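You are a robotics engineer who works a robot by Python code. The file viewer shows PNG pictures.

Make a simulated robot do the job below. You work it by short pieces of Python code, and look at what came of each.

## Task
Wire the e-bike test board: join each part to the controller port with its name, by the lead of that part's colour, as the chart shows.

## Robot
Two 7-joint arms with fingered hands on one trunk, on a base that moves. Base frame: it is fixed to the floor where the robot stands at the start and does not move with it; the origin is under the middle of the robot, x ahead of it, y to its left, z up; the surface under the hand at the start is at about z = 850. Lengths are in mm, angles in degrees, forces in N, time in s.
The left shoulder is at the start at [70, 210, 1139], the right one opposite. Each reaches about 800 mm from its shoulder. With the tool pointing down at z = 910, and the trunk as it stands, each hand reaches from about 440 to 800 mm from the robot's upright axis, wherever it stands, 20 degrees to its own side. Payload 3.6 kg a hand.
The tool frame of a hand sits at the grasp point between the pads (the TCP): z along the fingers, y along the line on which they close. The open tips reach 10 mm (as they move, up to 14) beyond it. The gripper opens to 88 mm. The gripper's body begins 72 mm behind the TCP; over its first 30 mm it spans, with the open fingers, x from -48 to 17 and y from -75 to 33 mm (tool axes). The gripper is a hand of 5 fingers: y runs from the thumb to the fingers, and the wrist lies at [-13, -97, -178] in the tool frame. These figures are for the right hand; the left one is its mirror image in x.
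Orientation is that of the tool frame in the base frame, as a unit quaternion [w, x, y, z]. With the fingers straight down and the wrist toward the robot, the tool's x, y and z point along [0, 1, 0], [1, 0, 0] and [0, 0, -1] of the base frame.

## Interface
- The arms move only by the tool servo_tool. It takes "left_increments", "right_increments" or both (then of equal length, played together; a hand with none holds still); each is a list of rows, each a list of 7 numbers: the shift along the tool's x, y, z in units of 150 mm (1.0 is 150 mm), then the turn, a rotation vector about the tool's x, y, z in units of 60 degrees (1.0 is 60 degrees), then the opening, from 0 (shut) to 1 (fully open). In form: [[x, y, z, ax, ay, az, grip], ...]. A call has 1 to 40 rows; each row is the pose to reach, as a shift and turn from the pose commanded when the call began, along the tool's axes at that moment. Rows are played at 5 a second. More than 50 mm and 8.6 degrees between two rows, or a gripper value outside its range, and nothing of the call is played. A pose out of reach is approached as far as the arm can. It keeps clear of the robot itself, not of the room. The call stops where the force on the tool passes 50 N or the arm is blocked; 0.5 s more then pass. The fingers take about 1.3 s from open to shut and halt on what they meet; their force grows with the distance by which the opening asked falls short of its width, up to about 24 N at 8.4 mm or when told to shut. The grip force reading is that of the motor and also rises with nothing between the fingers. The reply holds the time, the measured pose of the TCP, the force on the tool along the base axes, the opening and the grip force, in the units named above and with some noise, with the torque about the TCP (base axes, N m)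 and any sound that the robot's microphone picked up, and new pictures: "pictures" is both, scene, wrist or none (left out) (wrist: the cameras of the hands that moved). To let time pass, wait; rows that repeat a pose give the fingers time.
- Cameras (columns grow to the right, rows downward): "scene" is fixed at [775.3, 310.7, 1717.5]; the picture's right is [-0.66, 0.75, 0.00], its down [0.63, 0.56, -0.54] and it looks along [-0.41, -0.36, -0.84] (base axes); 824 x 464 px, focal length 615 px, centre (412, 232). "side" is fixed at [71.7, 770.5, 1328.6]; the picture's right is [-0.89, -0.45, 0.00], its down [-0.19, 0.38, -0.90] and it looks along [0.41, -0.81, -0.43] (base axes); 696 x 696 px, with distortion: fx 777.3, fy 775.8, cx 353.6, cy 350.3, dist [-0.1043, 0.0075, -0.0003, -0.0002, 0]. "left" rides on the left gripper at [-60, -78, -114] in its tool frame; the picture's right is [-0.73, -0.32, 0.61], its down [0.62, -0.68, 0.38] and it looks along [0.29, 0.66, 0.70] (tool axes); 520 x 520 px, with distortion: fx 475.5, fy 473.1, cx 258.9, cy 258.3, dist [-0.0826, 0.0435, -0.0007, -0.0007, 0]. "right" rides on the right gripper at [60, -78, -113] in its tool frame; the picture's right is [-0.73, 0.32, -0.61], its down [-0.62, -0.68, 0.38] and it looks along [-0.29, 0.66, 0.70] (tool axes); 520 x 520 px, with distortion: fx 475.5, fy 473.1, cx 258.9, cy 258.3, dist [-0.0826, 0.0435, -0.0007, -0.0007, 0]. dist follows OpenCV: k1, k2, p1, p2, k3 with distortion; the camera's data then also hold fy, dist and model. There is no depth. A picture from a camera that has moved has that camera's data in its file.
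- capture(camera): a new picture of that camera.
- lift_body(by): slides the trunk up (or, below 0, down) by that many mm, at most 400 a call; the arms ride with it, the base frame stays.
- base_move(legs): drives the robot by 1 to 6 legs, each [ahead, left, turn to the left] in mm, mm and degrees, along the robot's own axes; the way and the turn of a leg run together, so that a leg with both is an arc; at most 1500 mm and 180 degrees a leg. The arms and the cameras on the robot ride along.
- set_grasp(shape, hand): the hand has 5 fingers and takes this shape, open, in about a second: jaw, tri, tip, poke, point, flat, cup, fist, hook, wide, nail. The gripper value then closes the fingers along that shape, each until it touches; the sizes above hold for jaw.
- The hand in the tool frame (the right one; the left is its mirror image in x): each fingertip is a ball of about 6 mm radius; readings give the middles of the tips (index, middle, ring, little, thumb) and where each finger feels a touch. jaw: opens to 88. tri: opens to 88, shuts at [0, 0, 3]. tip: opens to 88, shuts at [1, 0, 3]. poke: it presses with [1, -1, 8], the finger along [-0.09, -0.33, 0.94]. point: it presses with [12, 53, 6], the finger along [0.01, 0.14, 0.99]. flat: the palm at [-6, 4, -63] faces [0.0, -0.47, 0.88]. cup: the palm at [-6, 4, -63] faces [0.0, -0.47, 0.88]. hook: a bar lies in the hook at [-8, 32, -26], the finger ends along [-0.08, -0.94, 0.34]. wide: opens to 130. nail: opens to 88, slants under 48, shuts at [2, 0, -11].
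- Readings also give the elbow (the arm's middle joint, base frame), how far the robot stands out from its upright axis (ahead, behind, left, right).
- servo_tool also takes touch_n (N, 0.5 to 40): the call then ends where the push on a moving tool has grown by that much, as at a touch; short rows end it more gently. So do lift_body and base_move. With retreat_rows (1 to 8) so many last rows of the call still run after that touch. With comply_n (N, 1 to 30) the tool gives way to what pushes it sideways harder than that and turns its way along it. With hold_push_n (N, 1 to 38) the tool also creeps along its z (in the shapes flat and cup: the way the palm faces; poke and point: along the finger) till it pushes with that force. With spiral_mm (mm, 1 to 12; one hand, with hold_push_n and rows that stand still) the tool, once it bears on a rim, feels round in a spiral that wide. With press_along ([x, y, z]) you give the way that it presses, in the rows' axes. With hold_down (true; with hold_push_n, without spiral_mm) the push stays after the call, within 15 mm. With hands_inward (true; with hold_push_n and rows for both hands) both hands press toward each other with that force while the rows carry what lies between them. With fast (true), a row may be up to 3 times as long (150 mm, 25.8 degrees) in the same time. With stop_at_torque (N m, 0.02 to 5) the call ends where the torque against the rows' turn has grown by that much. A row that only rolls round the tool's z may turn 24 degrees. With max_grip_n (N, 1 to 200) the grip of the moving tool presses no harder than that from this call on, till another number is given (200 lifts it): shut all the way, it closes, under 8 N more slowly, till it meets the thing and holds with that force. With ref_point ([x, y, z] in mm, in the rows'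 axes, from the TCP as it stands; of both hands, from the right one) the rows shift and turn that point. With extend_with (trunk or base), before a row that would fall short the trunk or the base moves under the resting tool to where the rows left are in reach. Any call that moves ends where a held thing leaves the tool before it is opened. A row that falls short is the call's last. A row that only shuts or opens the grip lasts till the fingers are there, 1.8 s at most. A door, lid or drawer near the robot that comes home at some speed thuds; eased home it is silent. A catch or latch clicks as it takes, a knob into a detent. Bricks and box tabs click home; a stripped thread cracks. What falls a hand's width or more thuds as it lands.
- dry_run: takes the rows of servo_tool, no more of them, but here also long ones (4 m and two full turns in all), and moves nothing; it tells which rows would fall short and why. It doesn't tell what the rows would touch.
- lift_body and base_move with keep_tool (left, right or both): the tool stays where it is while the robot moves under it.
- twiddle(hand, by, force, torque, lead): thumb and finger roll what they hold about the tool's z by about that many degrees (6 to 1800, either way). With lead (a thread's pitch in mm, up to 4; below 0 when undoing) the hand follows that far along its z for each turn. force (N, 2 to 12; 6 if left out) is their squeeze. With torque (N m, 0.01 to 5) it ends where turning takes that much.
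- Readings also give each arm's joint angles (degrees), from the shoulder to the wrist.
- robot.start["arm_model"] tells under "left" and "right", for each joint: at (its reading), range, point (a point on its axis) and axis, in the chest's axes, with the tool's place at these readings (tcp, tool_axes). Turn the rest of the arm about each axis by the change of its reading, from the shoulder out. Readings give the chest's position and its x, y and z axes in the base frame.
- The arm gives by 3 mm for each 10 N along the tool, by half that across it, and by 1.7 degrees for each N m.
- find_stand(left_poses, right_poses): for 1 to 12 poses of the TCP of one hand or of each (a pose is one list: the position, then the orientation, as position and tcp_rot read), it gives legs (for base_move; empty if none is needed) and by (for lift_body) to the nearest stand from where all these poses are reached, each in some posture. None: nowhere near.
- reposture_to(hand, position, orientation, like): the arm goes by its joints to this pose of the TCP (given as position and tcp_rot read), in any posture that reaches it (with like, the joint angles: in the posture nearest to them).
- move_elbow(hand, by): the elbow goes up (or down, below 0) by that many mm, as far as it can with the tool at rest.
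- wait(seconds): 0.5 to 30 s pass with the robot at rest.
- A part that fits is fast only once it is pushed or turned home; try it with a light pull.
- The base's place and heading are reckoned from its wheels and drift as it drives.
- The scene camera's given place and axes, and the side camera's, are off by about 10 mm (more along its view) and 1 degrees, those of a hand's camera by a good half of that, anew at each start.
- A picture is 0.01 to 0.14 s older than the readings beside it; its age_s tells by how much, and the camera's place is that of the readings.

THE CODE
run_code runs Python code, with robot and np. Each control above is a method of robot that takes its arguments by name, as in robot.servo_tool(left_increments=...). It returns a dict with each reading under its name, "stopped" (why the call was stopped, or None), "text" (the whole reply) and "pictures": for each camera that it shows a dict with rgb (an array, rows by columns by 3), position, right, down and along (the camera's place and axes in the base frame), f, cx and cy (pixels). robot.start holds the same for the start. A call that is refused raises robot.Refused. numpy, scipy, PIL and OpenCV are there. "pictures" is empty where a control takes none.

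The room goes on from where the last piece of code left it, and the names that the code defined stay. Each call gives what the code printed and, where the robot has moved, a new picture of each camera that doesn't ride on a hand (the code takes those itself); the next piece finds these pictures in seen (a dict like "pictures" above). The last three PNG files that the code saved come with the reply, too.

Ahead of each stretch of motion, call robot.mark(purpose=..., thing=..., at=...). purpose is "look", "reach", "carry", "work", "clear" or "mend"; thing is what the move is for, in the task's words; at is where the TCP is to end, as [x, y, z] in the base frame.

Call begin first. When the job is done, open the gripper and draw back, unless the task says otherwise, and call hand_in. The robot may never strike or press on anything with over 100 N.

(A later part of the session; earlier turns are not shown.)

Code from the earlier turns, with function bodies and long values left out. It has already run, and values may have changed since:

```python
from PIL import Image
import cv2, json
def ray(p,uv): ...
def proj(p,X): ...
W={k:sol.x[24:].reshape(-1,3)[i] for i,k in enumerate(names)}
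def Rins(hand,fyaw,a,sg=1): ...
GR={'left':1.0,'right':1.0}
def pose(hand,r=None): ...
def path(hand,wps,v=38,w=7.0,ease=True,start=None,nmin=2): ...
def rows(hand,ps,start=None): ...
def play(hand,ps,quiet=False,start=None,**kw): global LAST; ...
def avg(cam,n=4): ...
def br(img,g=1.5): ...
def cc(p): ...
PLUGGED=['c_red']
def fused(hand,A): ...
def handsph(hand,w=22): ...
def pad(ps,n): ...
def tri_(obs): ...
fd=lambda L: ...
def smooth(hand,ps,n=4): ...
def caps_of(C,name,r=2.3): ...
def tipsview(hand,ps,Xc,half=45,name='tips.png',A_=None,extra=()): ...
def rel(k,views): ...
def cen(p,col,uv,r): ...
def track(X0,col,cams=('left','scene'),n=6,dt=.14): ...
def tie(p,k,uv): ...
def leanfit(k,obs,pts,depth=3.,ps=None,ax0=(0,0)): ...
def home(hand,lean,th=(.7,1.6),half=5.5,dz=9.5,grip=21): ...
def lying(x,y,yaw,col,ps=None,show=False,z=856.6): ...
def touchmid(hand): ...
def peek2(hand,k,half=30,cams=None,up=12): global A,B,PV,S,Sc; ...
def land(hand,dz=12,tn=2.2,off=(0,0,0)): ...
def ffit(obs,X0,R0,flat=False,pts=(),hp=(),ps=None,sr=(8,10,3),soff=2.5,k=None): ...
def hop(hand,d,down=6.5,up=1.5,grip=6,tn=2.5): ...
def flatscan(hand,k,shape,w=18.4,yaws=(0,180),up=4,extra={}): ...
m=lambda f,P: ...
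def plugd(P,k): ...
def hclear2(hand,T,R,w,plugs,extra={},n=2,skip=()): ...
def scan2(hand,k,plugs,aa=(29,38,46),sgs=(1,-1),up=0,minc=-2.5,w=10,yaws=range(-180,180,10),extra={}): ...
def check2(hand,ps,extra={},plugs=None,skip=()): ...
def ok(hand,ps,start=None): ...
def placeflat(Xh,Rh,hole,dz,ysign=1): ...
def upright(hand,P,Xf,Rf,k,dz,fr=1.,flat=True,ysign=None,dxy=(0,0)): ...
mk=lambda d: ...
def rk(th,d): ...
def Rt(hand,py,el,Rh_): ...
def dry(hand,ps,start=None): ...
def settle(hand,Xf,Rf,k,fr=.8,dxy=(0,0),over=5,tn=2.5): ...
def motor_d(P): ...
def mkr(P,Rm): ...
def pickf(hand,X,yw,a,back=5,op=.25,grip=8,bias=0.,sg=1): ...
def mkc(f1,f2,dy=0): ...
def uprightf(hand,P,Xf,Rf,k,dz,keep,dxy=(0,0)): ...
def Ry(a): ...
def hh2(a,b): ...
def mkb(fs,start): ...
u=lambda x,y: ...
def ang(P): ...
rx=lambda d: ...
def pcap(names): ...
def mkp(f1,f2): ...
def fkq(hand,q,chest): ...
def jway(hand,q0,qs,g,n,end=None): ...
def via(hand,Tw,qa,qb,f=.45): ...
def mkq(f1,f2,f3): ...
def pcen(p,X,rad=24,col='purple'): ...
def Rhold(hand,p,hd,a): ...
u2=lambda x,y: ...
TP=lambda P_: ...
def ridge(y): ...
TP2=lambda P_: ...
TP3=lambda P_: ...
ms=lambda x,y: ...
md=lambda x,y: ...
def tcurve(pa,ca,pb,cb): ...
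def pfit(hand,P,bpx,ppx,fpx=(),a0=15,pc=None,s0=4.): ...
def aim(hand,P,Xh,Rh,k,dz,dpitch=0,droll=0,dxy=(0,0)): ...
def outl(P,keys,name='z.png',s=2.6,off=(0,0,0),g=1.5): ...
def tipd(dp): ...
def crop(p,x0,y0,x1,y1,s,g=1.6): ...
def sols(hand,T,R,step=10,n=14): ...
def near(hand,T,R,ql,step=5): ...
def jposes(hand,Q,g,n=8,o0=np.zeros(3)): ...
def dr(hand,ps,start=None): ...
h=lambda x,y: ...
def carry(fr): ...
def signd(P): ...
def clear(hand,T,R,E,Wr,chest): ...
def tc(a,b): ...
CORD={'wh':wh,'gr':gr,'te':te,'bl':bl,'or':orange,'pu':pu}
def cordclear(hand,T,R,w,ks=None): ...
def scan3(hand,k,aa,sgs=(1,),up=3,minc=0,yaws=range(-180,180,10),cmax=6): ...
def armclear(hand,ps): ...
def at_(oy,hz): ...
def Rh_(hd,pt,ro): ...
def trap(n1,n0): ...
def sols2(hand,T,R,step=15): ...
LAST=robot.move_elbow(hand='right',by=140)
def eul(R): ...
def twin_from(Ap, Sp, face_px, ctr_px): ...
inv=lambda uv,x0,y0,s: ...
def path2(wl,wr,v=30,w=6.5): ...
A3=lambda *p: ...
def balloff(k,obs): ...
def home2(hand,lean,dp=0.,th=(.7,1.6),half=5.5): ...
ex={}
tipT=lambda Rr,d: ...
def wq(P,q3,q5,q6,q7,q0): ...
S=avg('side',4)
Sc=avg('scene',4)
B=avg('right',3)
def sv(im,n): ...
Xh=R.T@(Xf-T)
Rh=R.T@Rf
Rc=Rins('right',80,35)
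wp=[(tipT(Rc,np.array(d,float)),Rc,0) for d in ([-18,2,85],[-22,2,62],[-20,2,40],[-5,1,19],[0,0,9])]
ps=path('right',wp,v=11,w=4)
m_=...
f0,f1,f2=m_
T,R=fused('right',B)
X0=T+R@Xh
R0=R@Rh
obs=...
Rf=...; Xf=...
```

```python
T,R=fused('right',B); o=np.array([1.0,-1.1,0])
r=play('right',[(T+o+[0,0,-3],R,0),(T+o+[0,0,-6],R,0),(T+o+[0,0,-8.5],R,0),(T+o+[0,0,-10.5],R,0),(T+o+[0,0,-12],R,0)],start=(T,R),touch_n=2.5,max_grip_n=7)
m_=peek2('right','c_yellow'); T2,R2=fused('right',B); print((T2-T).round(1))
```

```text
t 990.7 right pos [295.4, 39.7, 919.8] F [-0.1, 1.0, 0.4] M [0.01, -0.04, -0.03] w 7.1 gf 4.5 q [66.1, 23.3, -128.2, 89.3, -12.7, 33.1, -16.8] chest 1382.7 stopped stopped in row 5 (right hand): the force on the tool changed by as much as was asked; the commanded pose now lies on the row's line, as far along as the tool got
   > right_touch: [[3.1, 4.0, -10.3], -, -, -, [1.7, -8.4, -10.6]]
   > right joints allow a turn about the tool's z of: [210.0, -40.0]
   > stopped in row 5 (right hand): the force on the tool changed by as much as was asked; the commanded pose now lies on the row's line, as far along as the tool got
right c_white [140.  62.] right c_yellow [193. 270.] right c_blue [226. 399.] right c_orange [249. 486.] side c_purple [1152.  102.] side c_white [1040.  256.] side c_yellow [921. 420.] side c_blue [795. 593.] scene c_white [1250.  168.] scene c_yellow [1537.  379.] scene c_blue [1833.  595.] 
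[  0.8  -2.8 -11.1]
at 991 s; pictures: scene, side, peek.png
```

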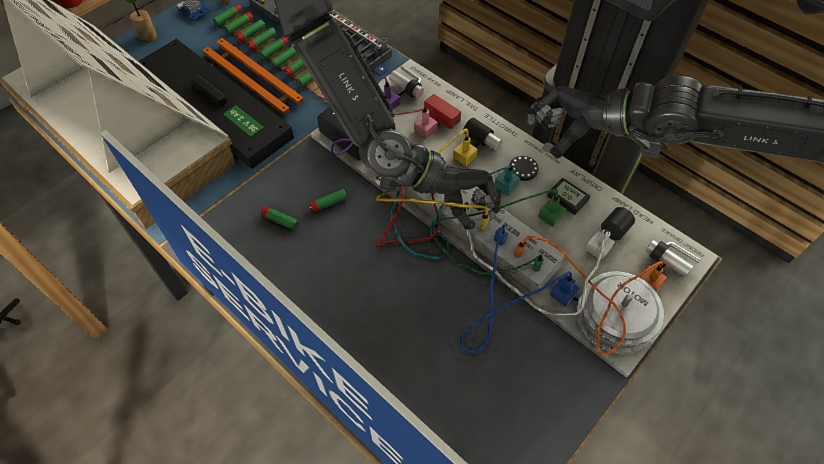

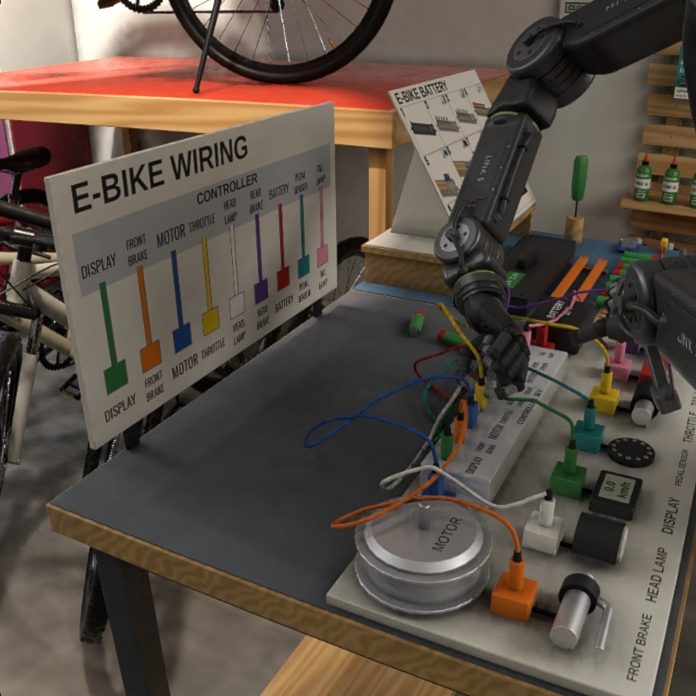

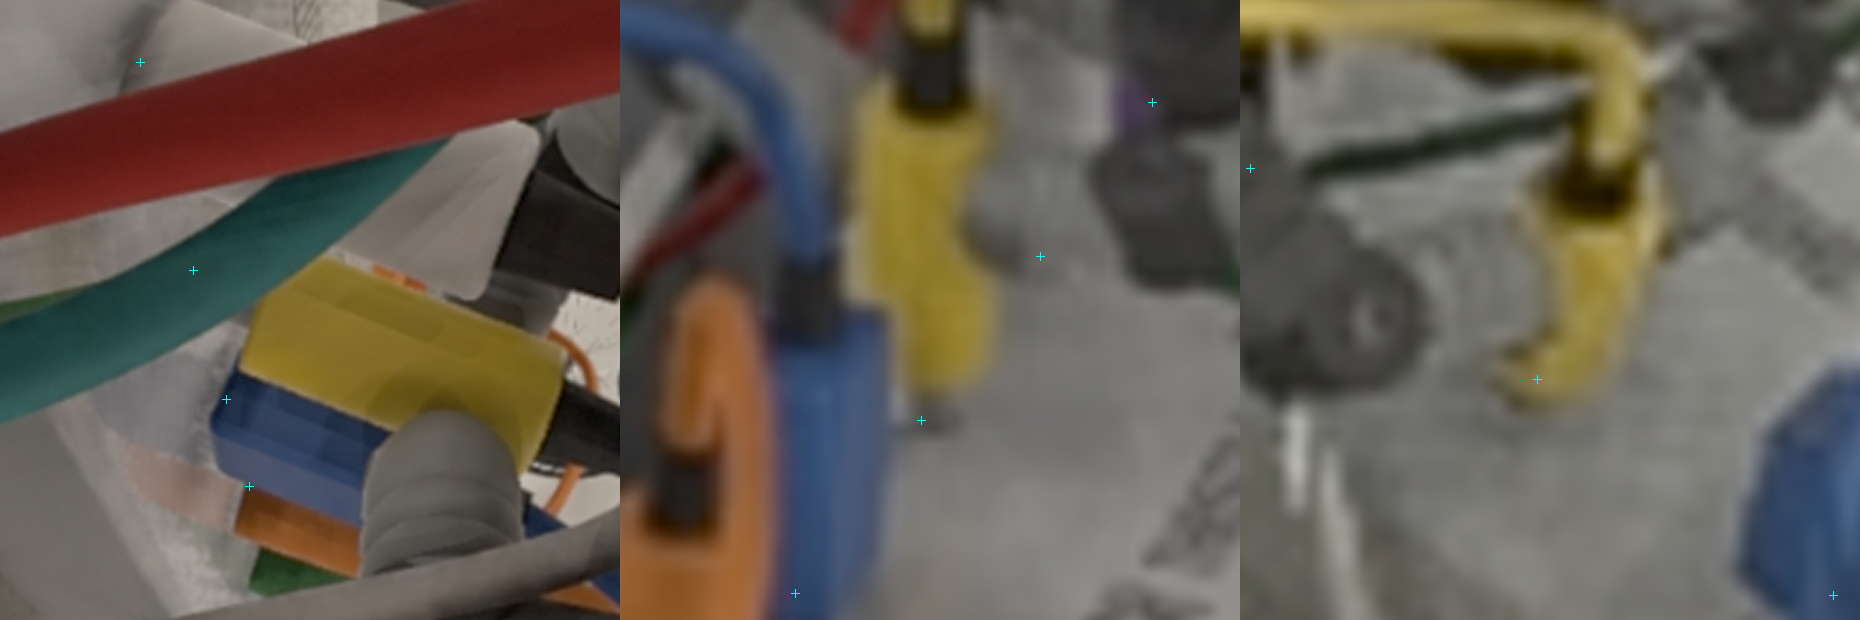

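```python
f0,f1,f2=m_
Xp=R.T@(Xf-T); Rp=R.T@Rf
X0=T2+R2@Xp; R0=R2@Rp
obs=[(B,'b',[f0(*x) for x in[(340,261),(400,287),(470,316),(550,348),(255,374),(320,401),(385,428),(255,316),(244,352),(560,385),(535,455)]]),
     (S,'b',[f1(*x) for x in[(857,130),(859,200),(865,280),(997,120),(999,300),(998,350),(940,398)]]),
     (Sc,'b',[f2(*x) for x in[(1668,215),(1523,205),(1636,300),(1612,365),(1503,365),(1545,412)]])]
Xf2,Rf2,off=ffit(obs,X0,R0,False,pts=[(S,f1(934,415),21.3,.7)],hp=[],ps=[B,S,Sc],k='c_yellow')
print((X0+21.3*R0[:,2]-W['c_yellow']).round(1))
S2=avg('side',16); c=proj(cc(S2),W['c_yellow']).round().astype(int)
sv(crop(S2,c[0]-18,c[1]-28,c[0]+18,c[1]+8,24,1.5)[0],'s.png')
A=avg('left',3); print(proj(cc(A),W['c_yellow']))
B2=avg('right',6); sv(crop(B2,100,220,400,470,4,1.6)[0],'b.png')
```

```text
ffit [ 0.4  1.9 -0.2 -2.9  1.4  0.   0.3 -3.8 -0.5] res [ 0.4 -0.1 -0.1  0.4  0.5  0.2 -0.  -0.2 -0.5 -0.9  0.1  0.6  0.2 -1.  -0.6  0.2  0.1  0.1 -0.   0.1 -0.2 -0.2 -1.2  2.1 -0.7  0.8] axis [-0.03 -0.11 -0.99]
   ball-hole [-0.6 -0.4 -0.3] centre [ 0.1  1.9 20.9]
[ 0.2 -1.9 -0.1]
[576.34 474.42]
at 991 s; pictures: fit.png, s.png, b.png
```

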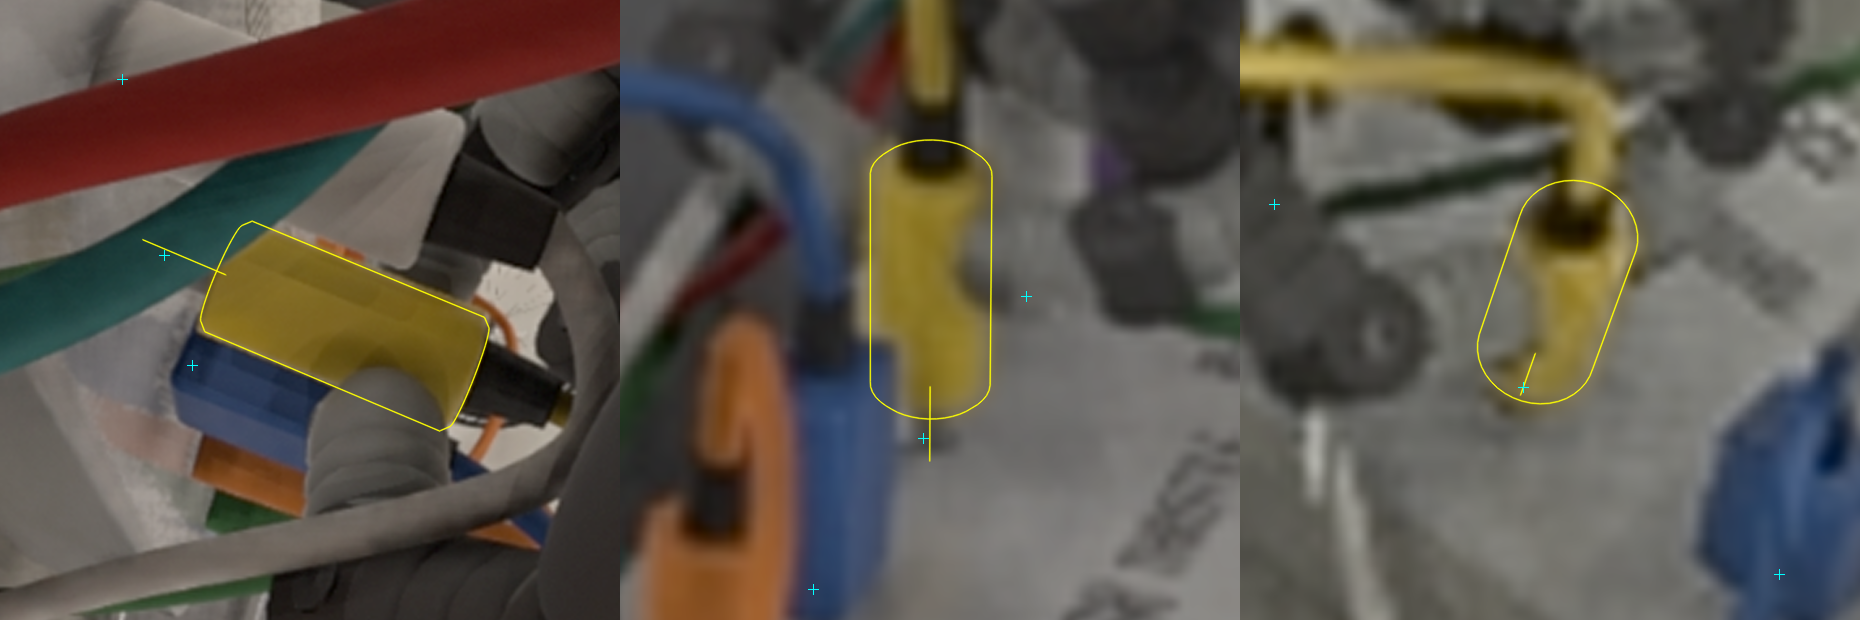

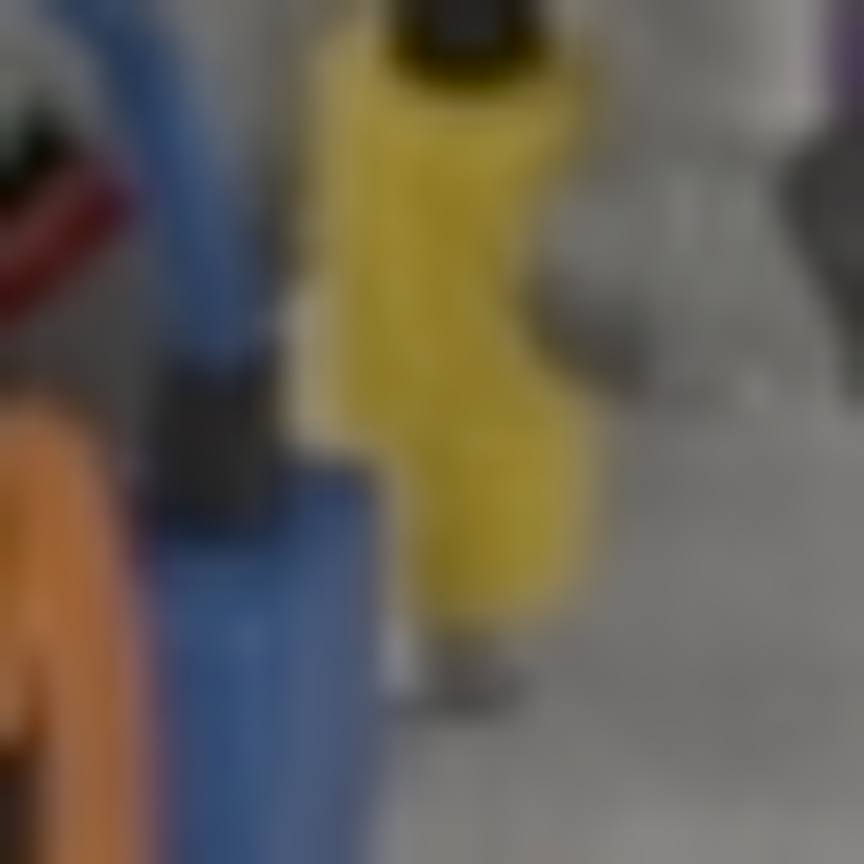

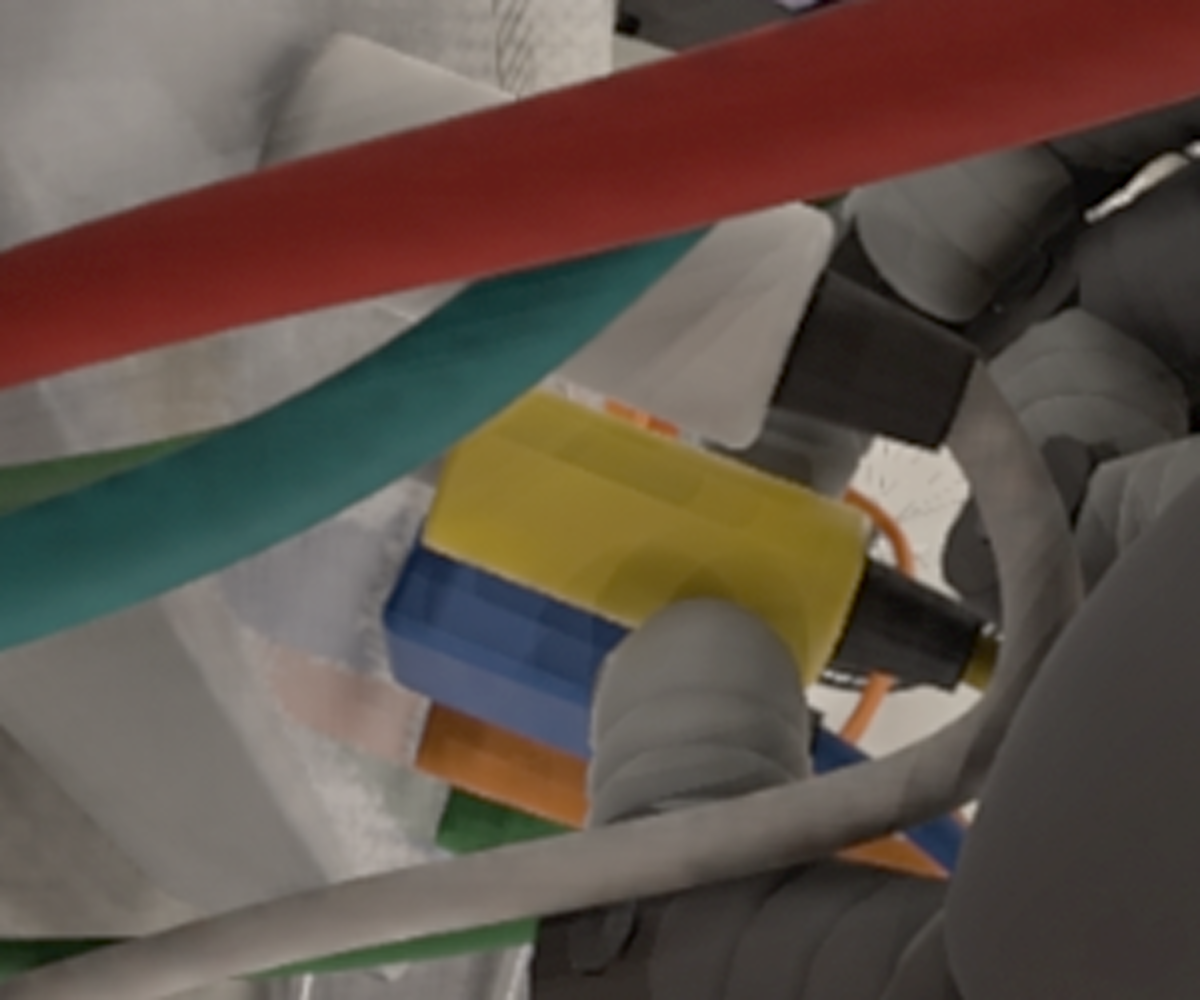

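```python
robot.mark(purpose='work',thing='yellow lead plug into the controller THROTTLE port',at=[float(v) for v in T2+[0,-2.4,-9]])
res=home('right',(0.3,2.4)); print(res); print([l for l in LAST['text'].split('\n') if 'sound' in l or 'snap' in l])
m_=peek2('right','c_yellow')
```

```text
t 992.0 right pos [296.5, 38.7, 917.5] F [-1.5, 1.2, 7.2] M [-0.07, 0.05, -0.01] w 7.1 gf 9.2 q [65.4, 23.2, -128.0, 88.1, -12.8, 33.8, -17.2] chest 1382.7 stopped None
   > right_touch: [[3.3, 5.0, -8.5], -, -, -, [0.8, -7.2, -12.0]]
   > right joints allow a turn about the tool's z of: [210.0, -40.0]
t 993.1 right pos [297.3, 37.7, 907.7] F [-2.0, 1.9, 13.8] M [-0.13, 0.04, -0.06] w 7.2 gf 20.8 q [64.1, 22.6, -127.7, 86.0, -12.8, 34.8, -17.9] chest 1382.8 stopped None
   > right_touch: [[2.8, 7.0, -9.1], -, -, -, [1.3, -6.8, -10.5]]
   > right joints allow a turn about the tool's z of: [220.0, -40.0]
   > heard: snap
[[3.5, 8.9, -10.3], [-6.0, -2.0, -49.9], [-21.2, -3.7, -54.9], [-31.0, -5.2, -59.2], [-0.1, -10.3, -12.6]]
True
['heard: snap']
right c_white [173.  74.] right c_yellow [191. 270.] right c_blue [203. 391.] right c_orange [211. 473.] side c_purple [1152.  102.] side c_white [1040.  256.] side c_yellow [921. 420.] side c_blue [795. 593.] scene c_white [1250.  168.] scene c_yellow [1537.  379.] scene c_blue [1833.  595.]
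at 993 s; pictures: scene, side, peek.png
```

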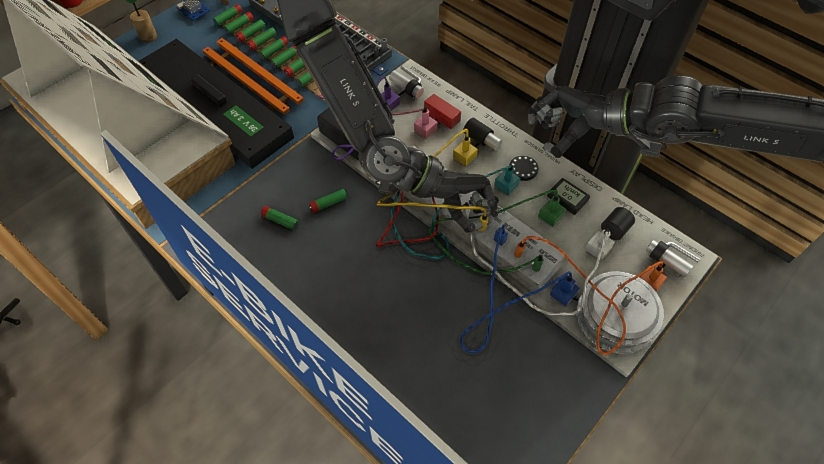

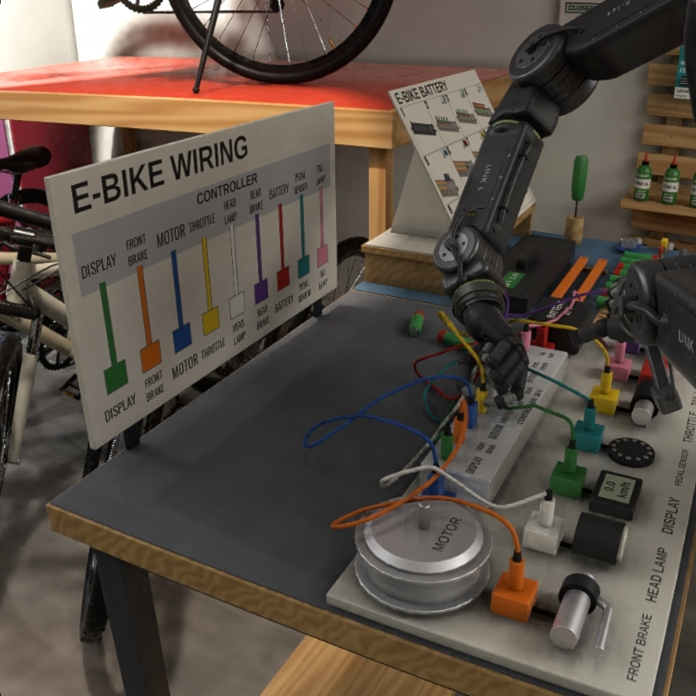

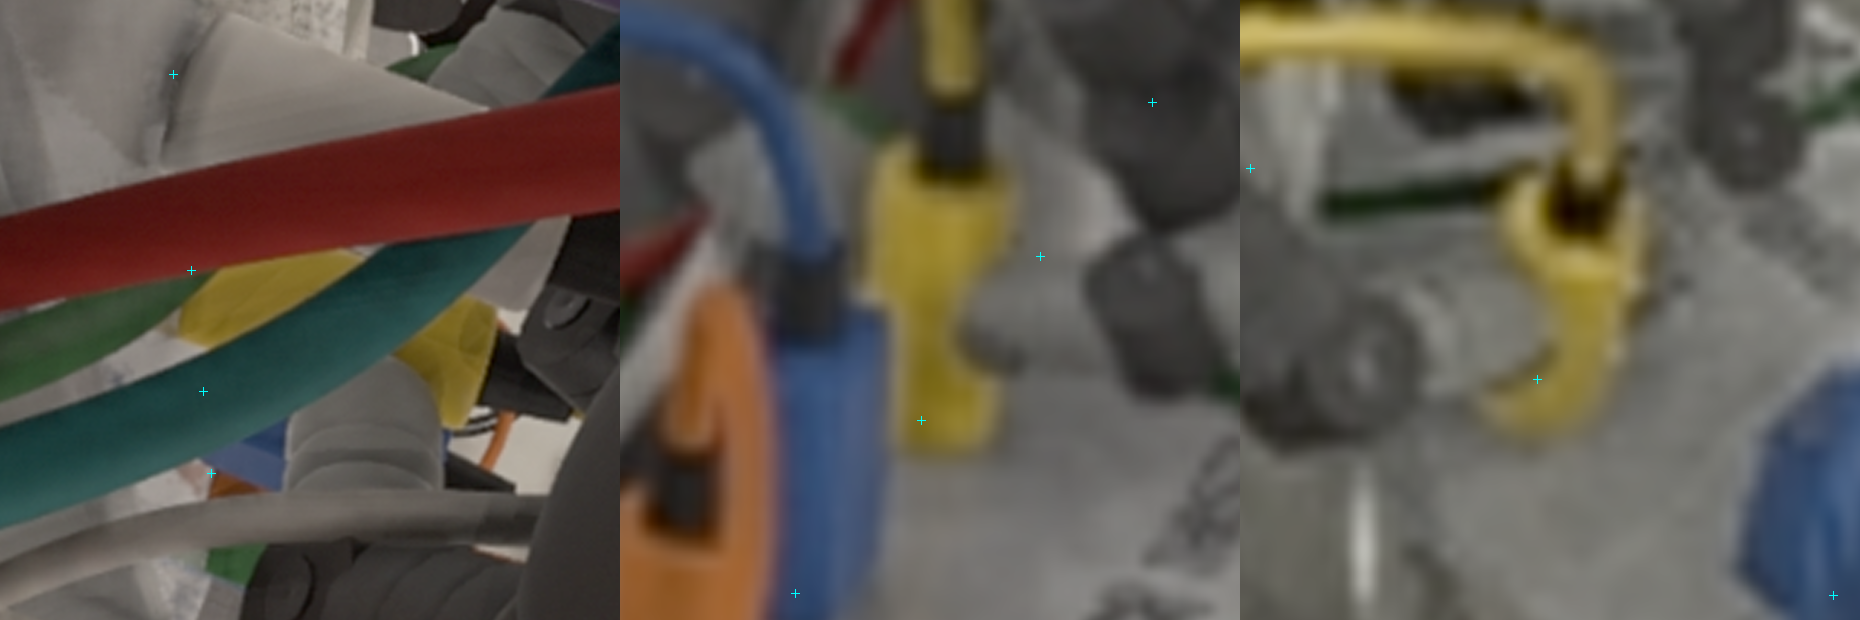

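```python
PLUGGED.append('c_yellow'); print(len(PLUGGED))
S=avg('side',6); Sc=avg('scene',6); A=avg('left',3); B=avg('right',3)
i1,g1=crop(S,400,260,640,480,5,1.4); i2,g2=crop(Sc,340,110,560,290,6,1.4); sv(i1,'s.png'); sv(i2,'sc.png')
Image.fromarray(np.hstack([cv2.resize(br(p['rgb'],1.5),(980,980),interpolation=cv2.INTER_CUBIC) for p in (A,B)])).save('ab.png')
```

```text
18
at 993 s; pictures: s.png, sc.png, ab.png
```

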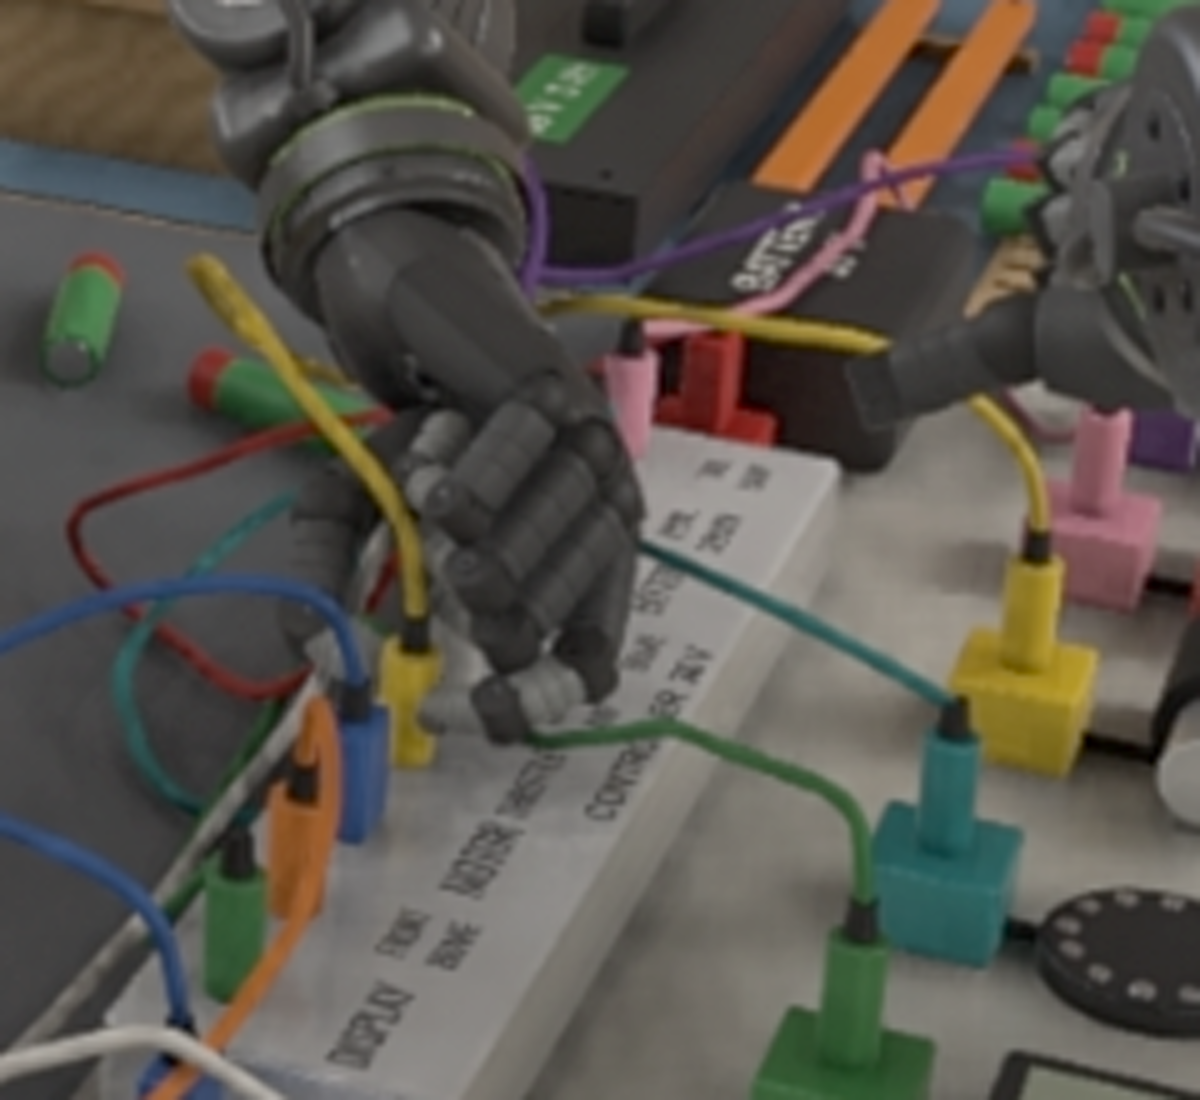

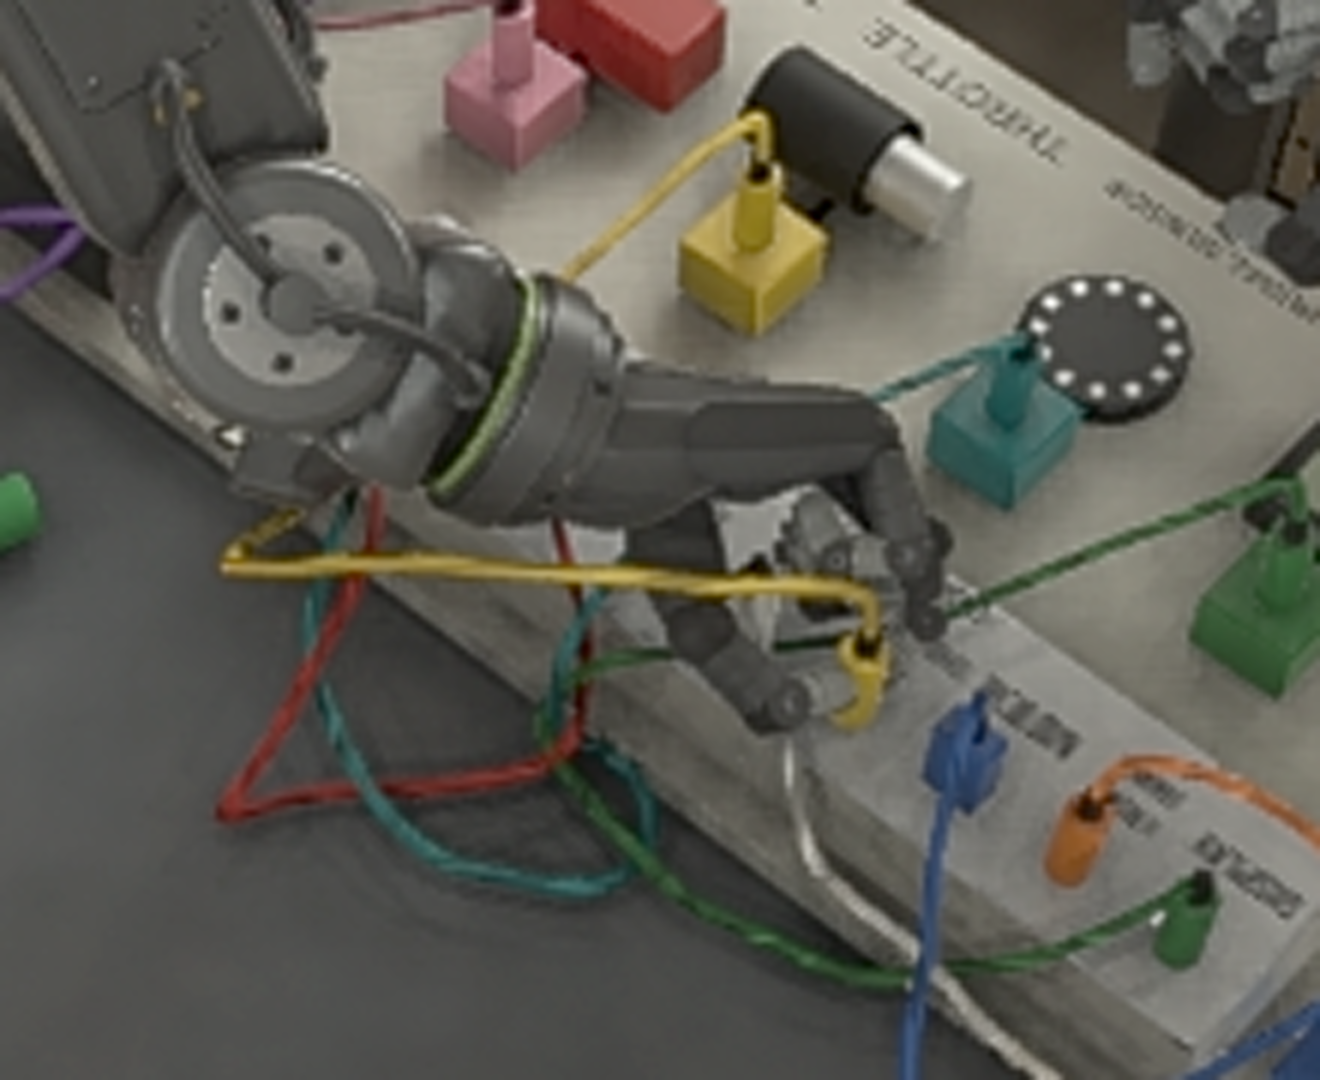

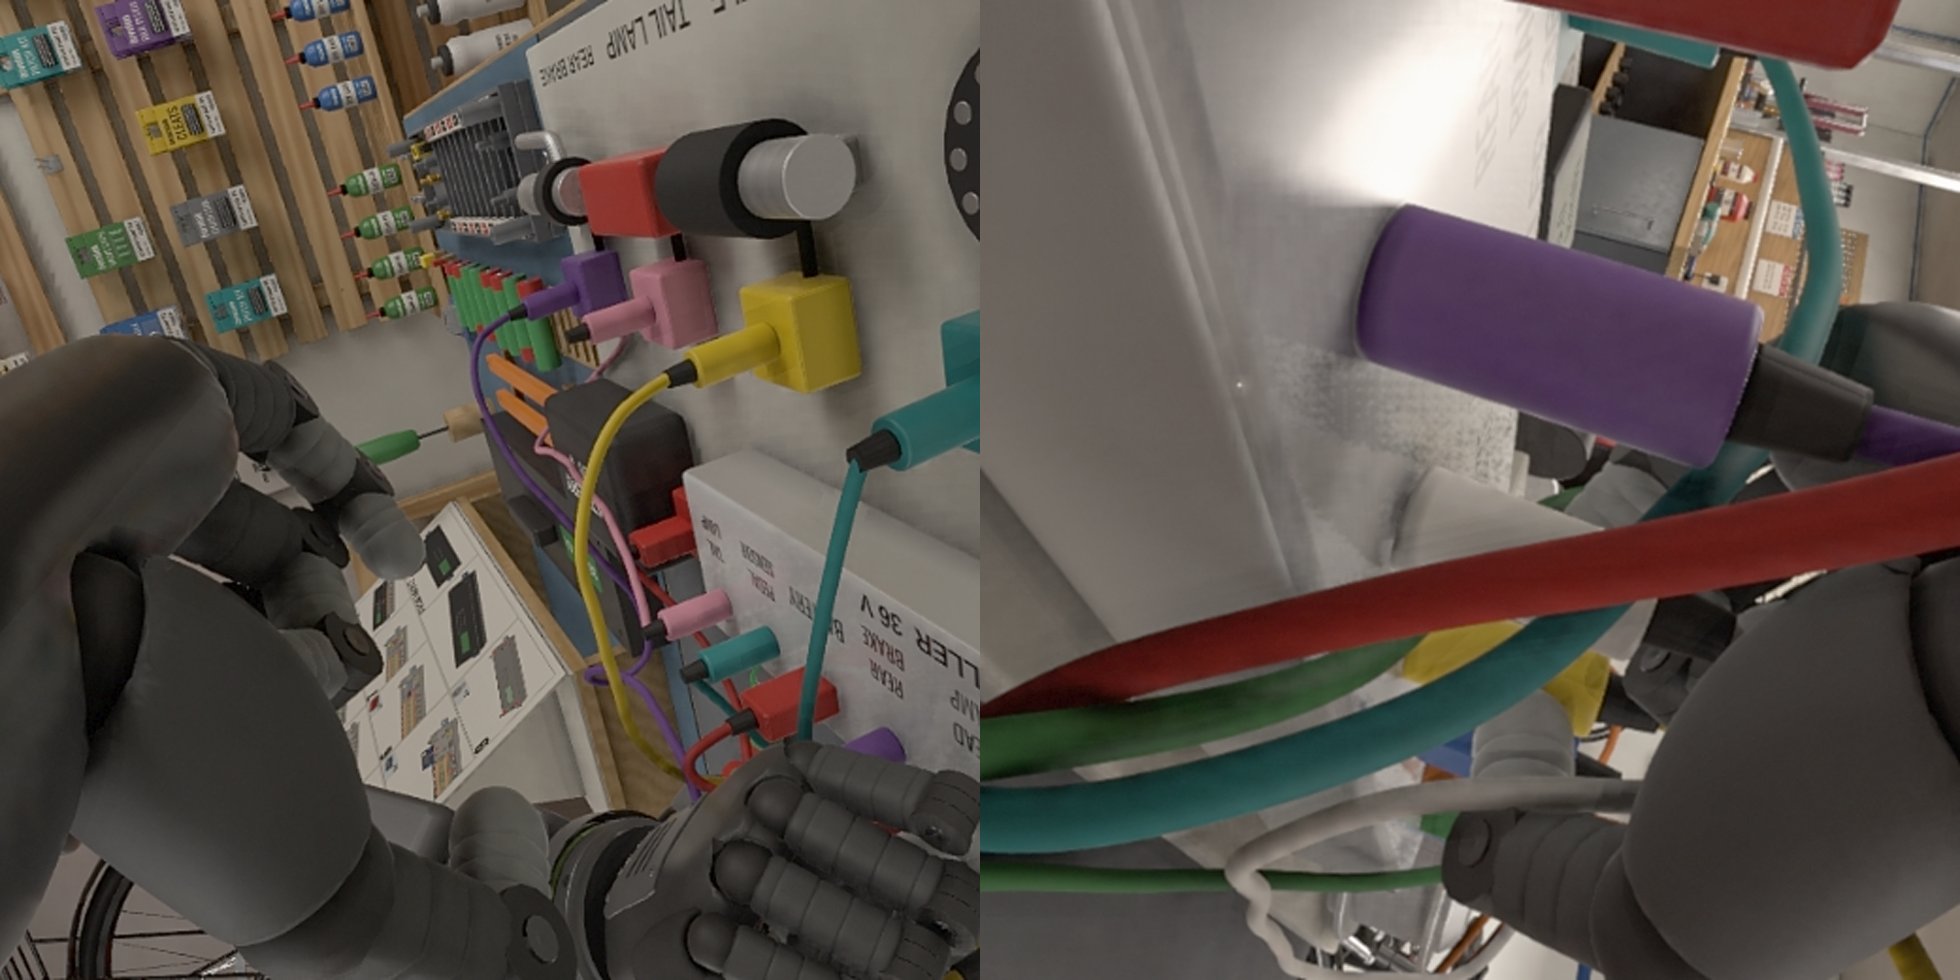

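```python
sp=np.array([(415,620),(412,570),(402,525),(370,470),(330,425),(290,370),(245,320),(215,285),(200,265)],float)
cp=np.array([(868,640),(872,610),(850,590),(760,585),(650,583),(540,573),(430,565),(330,567),(228,567)],float)
def dens(P,n=30): return np.vstack([P[i]+(P[i+1]-P[i])*np.linspace(0,1,n,endpoint=False)[:,None] for i in range(len(P)-1)]+[P[-1:]])
qs,qc=cc(S),cc(Sc); RS=[ray(qs,g1(*p)) for p in dens(sp)]
Y=[]
for p in cp:
    o,d=ray(qc,g2(*p)); e=[]
    for o2,d2 in RS:
        n=np.cross(d,d2); e.append((o2-o)@n/np.linalg.norm(n))
    e=np.array(e); i=np.abs(e).argmin(); X=tri_([(Sc,g2(*p)),(S,g1(*dens(sp)[i]))]); Y.append(X); print(p,dens(sp)[i].round(),e[i].round(1),X.round())
print(tri_([(Sc,g2(300,517)),(S,g1(330,375))]).round())
T,R=fused('right',B); H=handsph('right',22); P=T+H[:,:3]@R.T
for i in range(len(H)): print(i,P[i].round().tolist(),round(H[i,3]),end=' | ')
```

```text
[868. 640.] [415. 620.] 1.3 [294.  29. 931.]
[872. 610.] [411. 564.] 0.1 [296.  30. 945.]
[850. 590.] [357. 455.] 0.0 [309.  31. 970.]
[760. 585.] [339. 436.] 0.0 [320.  11. 964.]
[650. 583.] [248. 323.] -0.0 [348.  -3. 981.]
[540. 573.] [404. 534.] 0.0 [324. -58. 907.]
[430. 565.] [252. 328.] -0.0 [367. -59. 954.]
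[330. 567.] [410. 561.] 0.0 [ 341. -121.  867.]
[228. 567.] [412. 578.] 0.1 [ 350. -154.  844.]
[ 363. -110.  922.]
0 [278.0, 32.0, 912.0] 6 | 1 [274.0, 31.0, 913.0] 6 | 2 [270.0, 31.0, 913.0] 6 | 3 [266.0, 31.0, 914.0] 6 | 4 [266.0, 31.0, 914.0] 6 | 5 [264.0, 27.0, 916.0] 7 | 6 [262.0, 23.0, 918.0] 7 | 7 [259.0, 19.0, 920.0] 8 | 8 [259.0, 19.0, 920.0] 8 | 9 [261.0, 9.0, 926.0] 9 | 10 [263.0, -2.0, 932.0] 10 | 11 [265.0, -12.0, 938.0] 11 | 12 [312.0, 25.0, 914.0] 7 | 13 [317.0, 23.0, 916.0] 7 | 14 [323.0, 20.0, 917.0] 7 | 15 [329.0, 18.0, 919.0] 7 | 16 [329.0, 18.0, 919.0] 7 | 17 [329.0, 9.0, 924.0] 8 | 18 [329.0, 0.0, 929.0] 9 | 19 [329.0, -8.0, 935.0] 10 | 20 [329.0, -8.0, 935.0] 10 | 21 [329.0, -14.0, 940.0] 12 | 22 [328.0, -21.0, 945.0] 15 | 23 [328.0, -27.0, 950.0] 17 | 24 [267.0, -3.0, 951.0] 10 | 25 [268.0, 8.0, 943.0] 9 | 26 [270.0, 19.0, 935.0] 9 | 27 [272.0, 29.0, 928.0] 8 | 28 [272.0, 29.0, 928.0] 8 | 29 [278.0, 28.0, 928.0] 8 | 30 [285.0, 26.0, 928.0] 7 | 31 [291.0, 24.0, 929.0] 7 | 32 [291.0, 24.0, 929.0] 7 | 33 [293.0, 20.0, 932.0] 7 | 34 [294.0, 15.0, 935.0] 7 | 35 [296.0, 10.0, 938.0] 7 | 36 [268.0, 5.0, 964.0] 10 | 37 [270.0, 15.0, 956.0] 9 | 38 [272.0, 24.0, 949.0] 9 | 39 [274.0, 34.0, 942.0] 8 | 40 [274.0, 34.0, 942.0] 8 | 41 [281.0, 32.0, 943.0] 8 | 42 [288.0, 30.0, 943.0] 7 | 43 [295.0, 28.0, 943.0] 7 | 44 [295.0, 28.0, 943.0] 7 | 45 [296.0, 22.0, 946.0] 7 | 46 [297.0, 17.0, 950.0] 7 | 47 [299.0, 11.0, 953.0] 7 | 48 [272.0, 11.0, 977.0] 10 | 49 [274.0, 20.0, 971.0] 9 | 50 [276.0, 30.0, 964.0] 9 | 51 [278.0, 39.0, 958.0] 8 | 52 [278.0, 39.0, 958.0] 8 | 53 [285.0, 35.0, 958.0] 8 | 54 [291.0, 32.0, 958.0] 7 | 55 [298.0, 29.0, 958.0] 7 | 56 [298.0, 29.0, 958.0] 7 | 57 [298.0, 23.0, 960.0] 7 | 58 [299.0, 18.0, 961.0] 7 | 59 [299.0, 12.0, 963.0] 7 | 60 [275.0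, -16.0, 945.0] 14 | 61 [288.0, -28.0, 952.0] 15 | 62 [302.0, -41.0, 959.0] 17 | 63 [316.0, -54.0, 966.0] 18 | 64 [280.0, 3.0, 976.0] 14 | 65 [293.0, -11.0, 980.0] 15 | 66 [306.0, -24.0, 985.0] 17 | 67 [319.0, -38.0, 989.0] 18 | 68 [332.0, -59.0, 986.0] 40 | 69 [344.0, -77.0, 998.0] 41 | 70 [356.0, -96.0, 1009.0] 43 | 71 [368.0, -115.0, 1021.0] 44 | 72 [337.0, -87.0, 954.0] 6 | 73 [344.0, -96.0, 945.0] 8 | 74 [351.0, -104.0, 936.0] 9 | 75 [358.0, -112.0, 927.0] 11 | 76 [358.0, -112.0, 927.0] 11 | 77 [362.0, -118.0, 928.0] 11 | 78 [365.0, -123.0, 929.0] 11 | 79 [369.0, -129.0, 930.0] 11 |
at 993 s; pictures: none, as the robot has not moved
```

```python
print(tri_([(Sc,g2(228,567)),(S,g1(200,265))]).round(), tri_([(Sc,g2(430,565)),(S,g1(230,300))]).round())
CORD['y2']=[[294,29,931],[296,30,945],[305,27,962],[320,12,968],[345,-10,972],[370,-55,965],[392,-100,952]]
T,R=pose('right'); print(T)
offs=[(0,0,5),(-3,-9,14),(-13,-17,29),(-28,-22,47),(-38,-25,72),(-38,-28,105)]
for o in offs:
    T_=T+np.array(o,float); print(o,hclear2('right',T_,R,22,PLUGGED,{},3),cordclear('right',T_,R,22,('y2','wh','pu','gr','te','ye')))
TL,RL=pose('left'); print(TL,eul(RL))
print(robot.start['text'][:1200])
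```

```text
[ 398. -101.  948.] [372. -55. 962.]
[297.3  37.7 907.7]
(0, 0, 5) [(-4.9, 'in_c_yellow', 31), (8.9, 'in_c_white', 60), (9.8, 'in_c_purple', 61)] {'wh': (-4, 47), 'gr': (-6, 3), 'te': (7, 60), 'pu': (-4, 62), 'ye': (15, 74), 'y2': (-6, 43)}
(-3, -9, 14) [(6.8, 'in_c_yellow', 31), (9.8, 'in_c_white', 34), (16.3, 'in_c_purple', 61)] {'wh': (-2, 35), 'gr': (0, 1), 'te': (6, 11), 'pu': (2, 62), 'ye': (15, 68), 'y2': (4, 43)}
(-13, -17, 29) [(8.2, 'in_c_white', 12), (13.2, 'in_c_yellow', 12), (27.3, 'in_c_purple', 21)] {'wh': (-1, 13), 'gr': (17, 0), 'te': (17, 10), 'pu': (12, 23), 'ye': (18, 68), 'y2': (14, 12)}
(-28, -22, 47) [(21.0, 'in_c_white', 13), (29.0, 'in_c_yellow', 12), (36.2, 'in_c_purple', 18)] {'wh': (5, 14), 'gr': (35, 0), 'te': (31, 7), 'pu': (16, 75), 'ye': (28, 74), 'y2': (16, 15)}
(-38, -25, 72) [(46.8, 'in_c_white', 13), (53.4, 'in_c_yellow', 12), (56.9, 'in_c_purple', 15)] {'wh': (31, 15), 'gr': (57, 0), 'te': (52, 0), 'pu': (37, 75), 'ye': (44, 75), 'y2': (32, 15)}
(-38, -28, 105) [(79.0, 'in_c_white', 12), (84.1, 'in_c_yellow', 12), (85.8, 'in_c_purple', 14)] {'wh': (61, 14), 'gr': (86, 0), 'te': (81, 0), 'pu': (70, 75), 'ye': (70, 75), 'y2': (56, 15)}
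[ 181.    21.3 1014.6] [-28.  32.  90.]
time: 0.0
left_position: [391.1, 242.4, 1072.9]
left_tcp_rot: [0.001, 0.706, 0.708, -0.001]
left_force: [1.3, 0.4, -0.3]
left_moment: [0.01, -0.02, 0.02]
left_gripper_width: 87.5
left_grasp_force: 0.1
left_shape: jaw
left_fingertips: [[-4.9, 49.6, 2.0], [8.3, 49.5, 3.4], [23.5, 49.5, 0.6], [36.7, 47.9, -16.2], [0.1, -49.9, 0.7]]
left_joint angles: [-0.3, 121.4, 18.4, 141.6, 88.2, -56.6, 67.4]
left_elbow: [99.2, 467.7, 1308.8]
right_position: [490.4, -107.7, 1072.4]
right_tcp_rot: [-0.001, 0.707, 0.707, 0.0]
right_force: [-0.3, 0.6, 0.4]
right_moment: [0.02, 0.01, -0.01]
right_gripper_width: 87.6
right_grasp_force: 0.1
right_shape: jaw
right_fingertips: [[4.6, 48.2, 2.4], [-9.6, 50.0, 2.4], [-22.9, 50.1, 0.0], [-36.1, 48.1, -16.3], [0.1, -50.1, 0.6]]
right_joint angles: [133.1, 38.4, -117.6, 119.5, 82.1, -66.9, 81.6]
right_elbow: [266.5, -380.6, 1304.8]
trunk travel left (down, up): [-675.0, 265.0]
robot x, y, heading: [-2.1, 2.5, 0.0]
stands out: [555.0, 267.0, 544.0, 452.0]
chest position: [2.3, 0.8, 1138.5]
chest axes: [[1.0, 0.0, -0.002], [0.0, 1.0, -0.0005], [0.002, 0.0005, 1.0]]
at 993 s; pictures: none, as the robot has not moved
```

```python
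T,R=pose('right'); TL,RL=pose('left')
first=[(T+[0,0,3],R,0),(T+[0,0,5],R,.13),(T+[0,0,5],R,.22)]
g0=GR['right']; GR['right']=.22
rest=path('right',[(T+np.array(o,float),R,.22) for o in offs[1:5]],v=12,start=(T+[0,0,5],R)); GR['right']=g0
pr=first+rest
TL2=np.array([215,150,1075.]); RL2=Rins('left',-28,36)
pl=path('left',[(TL2,RL2,1.0)],v=150/(len(pr)-2))
print(len(pl),len(pr))
t=robot.dry_run(left_increments=rows('left',pad(pl,max(len(pl),len(pr)))),right_increments=rows('right',pad(pr,max(len(pl),len(pr)))))['text'].split('\n')[0:3]; print(t)
check2('left',pl,ex)
```

```text
12 12
['left hand would fall short: row 5, 6, 7, 8, 9, 10, 11, 12 (row 5: joint 4 at its end (1 is at the shoulder); short by 8.0 mm and 0.0 degrees; the last pose is in reach with the trunk moved by -450.0 mm; with extend_with the robot looks for a place from which the rows are in reach)', 'left fingertips at the last pose, as now bent (base frame): [[195.0, 128.0, 1080.0], [193.0, 164.0, 1104.0], [196.0, 166.0, 1120.0], [198.0, 166.0, 1131.0], [222.0, 178.0, 1082.0]]', 'right fingertips at the last pose, as now bent (base frame): [[249.0, 4.0, 980.0], [256.0, -23.0, 1011.0], [258.0, -21.0, 1025.0], [259.0, -18.0, 1036.0], [268.0, 0.0, 984.0]]']
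left 12 margin [5, 3, 2, 0, 0, -1, -1, -2, -2, -3, -3, -3]
  clear [((71.5, 'gr_7', 13), 0), ((75.0, 'gr_7', 12), 1), ((80.8, 'gr_7', 12), 2), ((88.7, 'gr_7', 12), 3)]
at 993 s; pictures: scene, side
```

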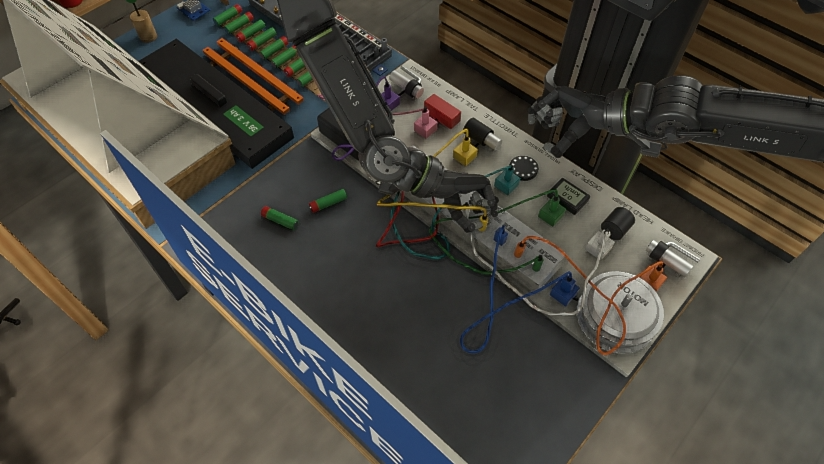

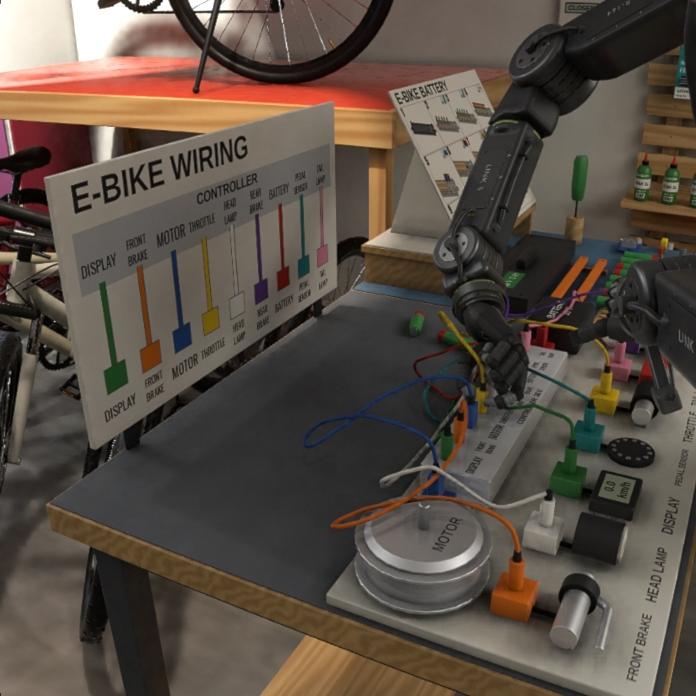

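```python
if ok('right',pr):
    robot.mark(purpose='clear',thing='yellow lead plug in the controller THROTTLE port',at=[380,-230,1100])
    r=play('right',pr[:3]+pr[3:],max_grip_n=20)
    print([l for l in r['text'].split('\n') if 'heard' in l])
S=avg('side',4); Sc=avg('scene',4)
i1,g1=crop(S,400,240,660,480,5,1.4); i2,g2=crop(Sc,340,110,560,290,6,1.4); sv(i1,'s.png'); sv(i2,'sc.png')
```

```text
every row is in reach
t 996.1 right pos [260.3, 11.0, 975.9] F [0.0, 0.3, -0.5] M [-0.04, -0.02, -0.03] w 19.7 gf 0.1 q [74.7, 31.9, -132.5, 108.8, -15.5, 25.3, -13.4] chest 1382.1 stopped None
   > right joints allow a turn about the tool's z of: [220.0, -30.0]
[]
at 996 s; pictures: scene, side, s.png, sc.png
```

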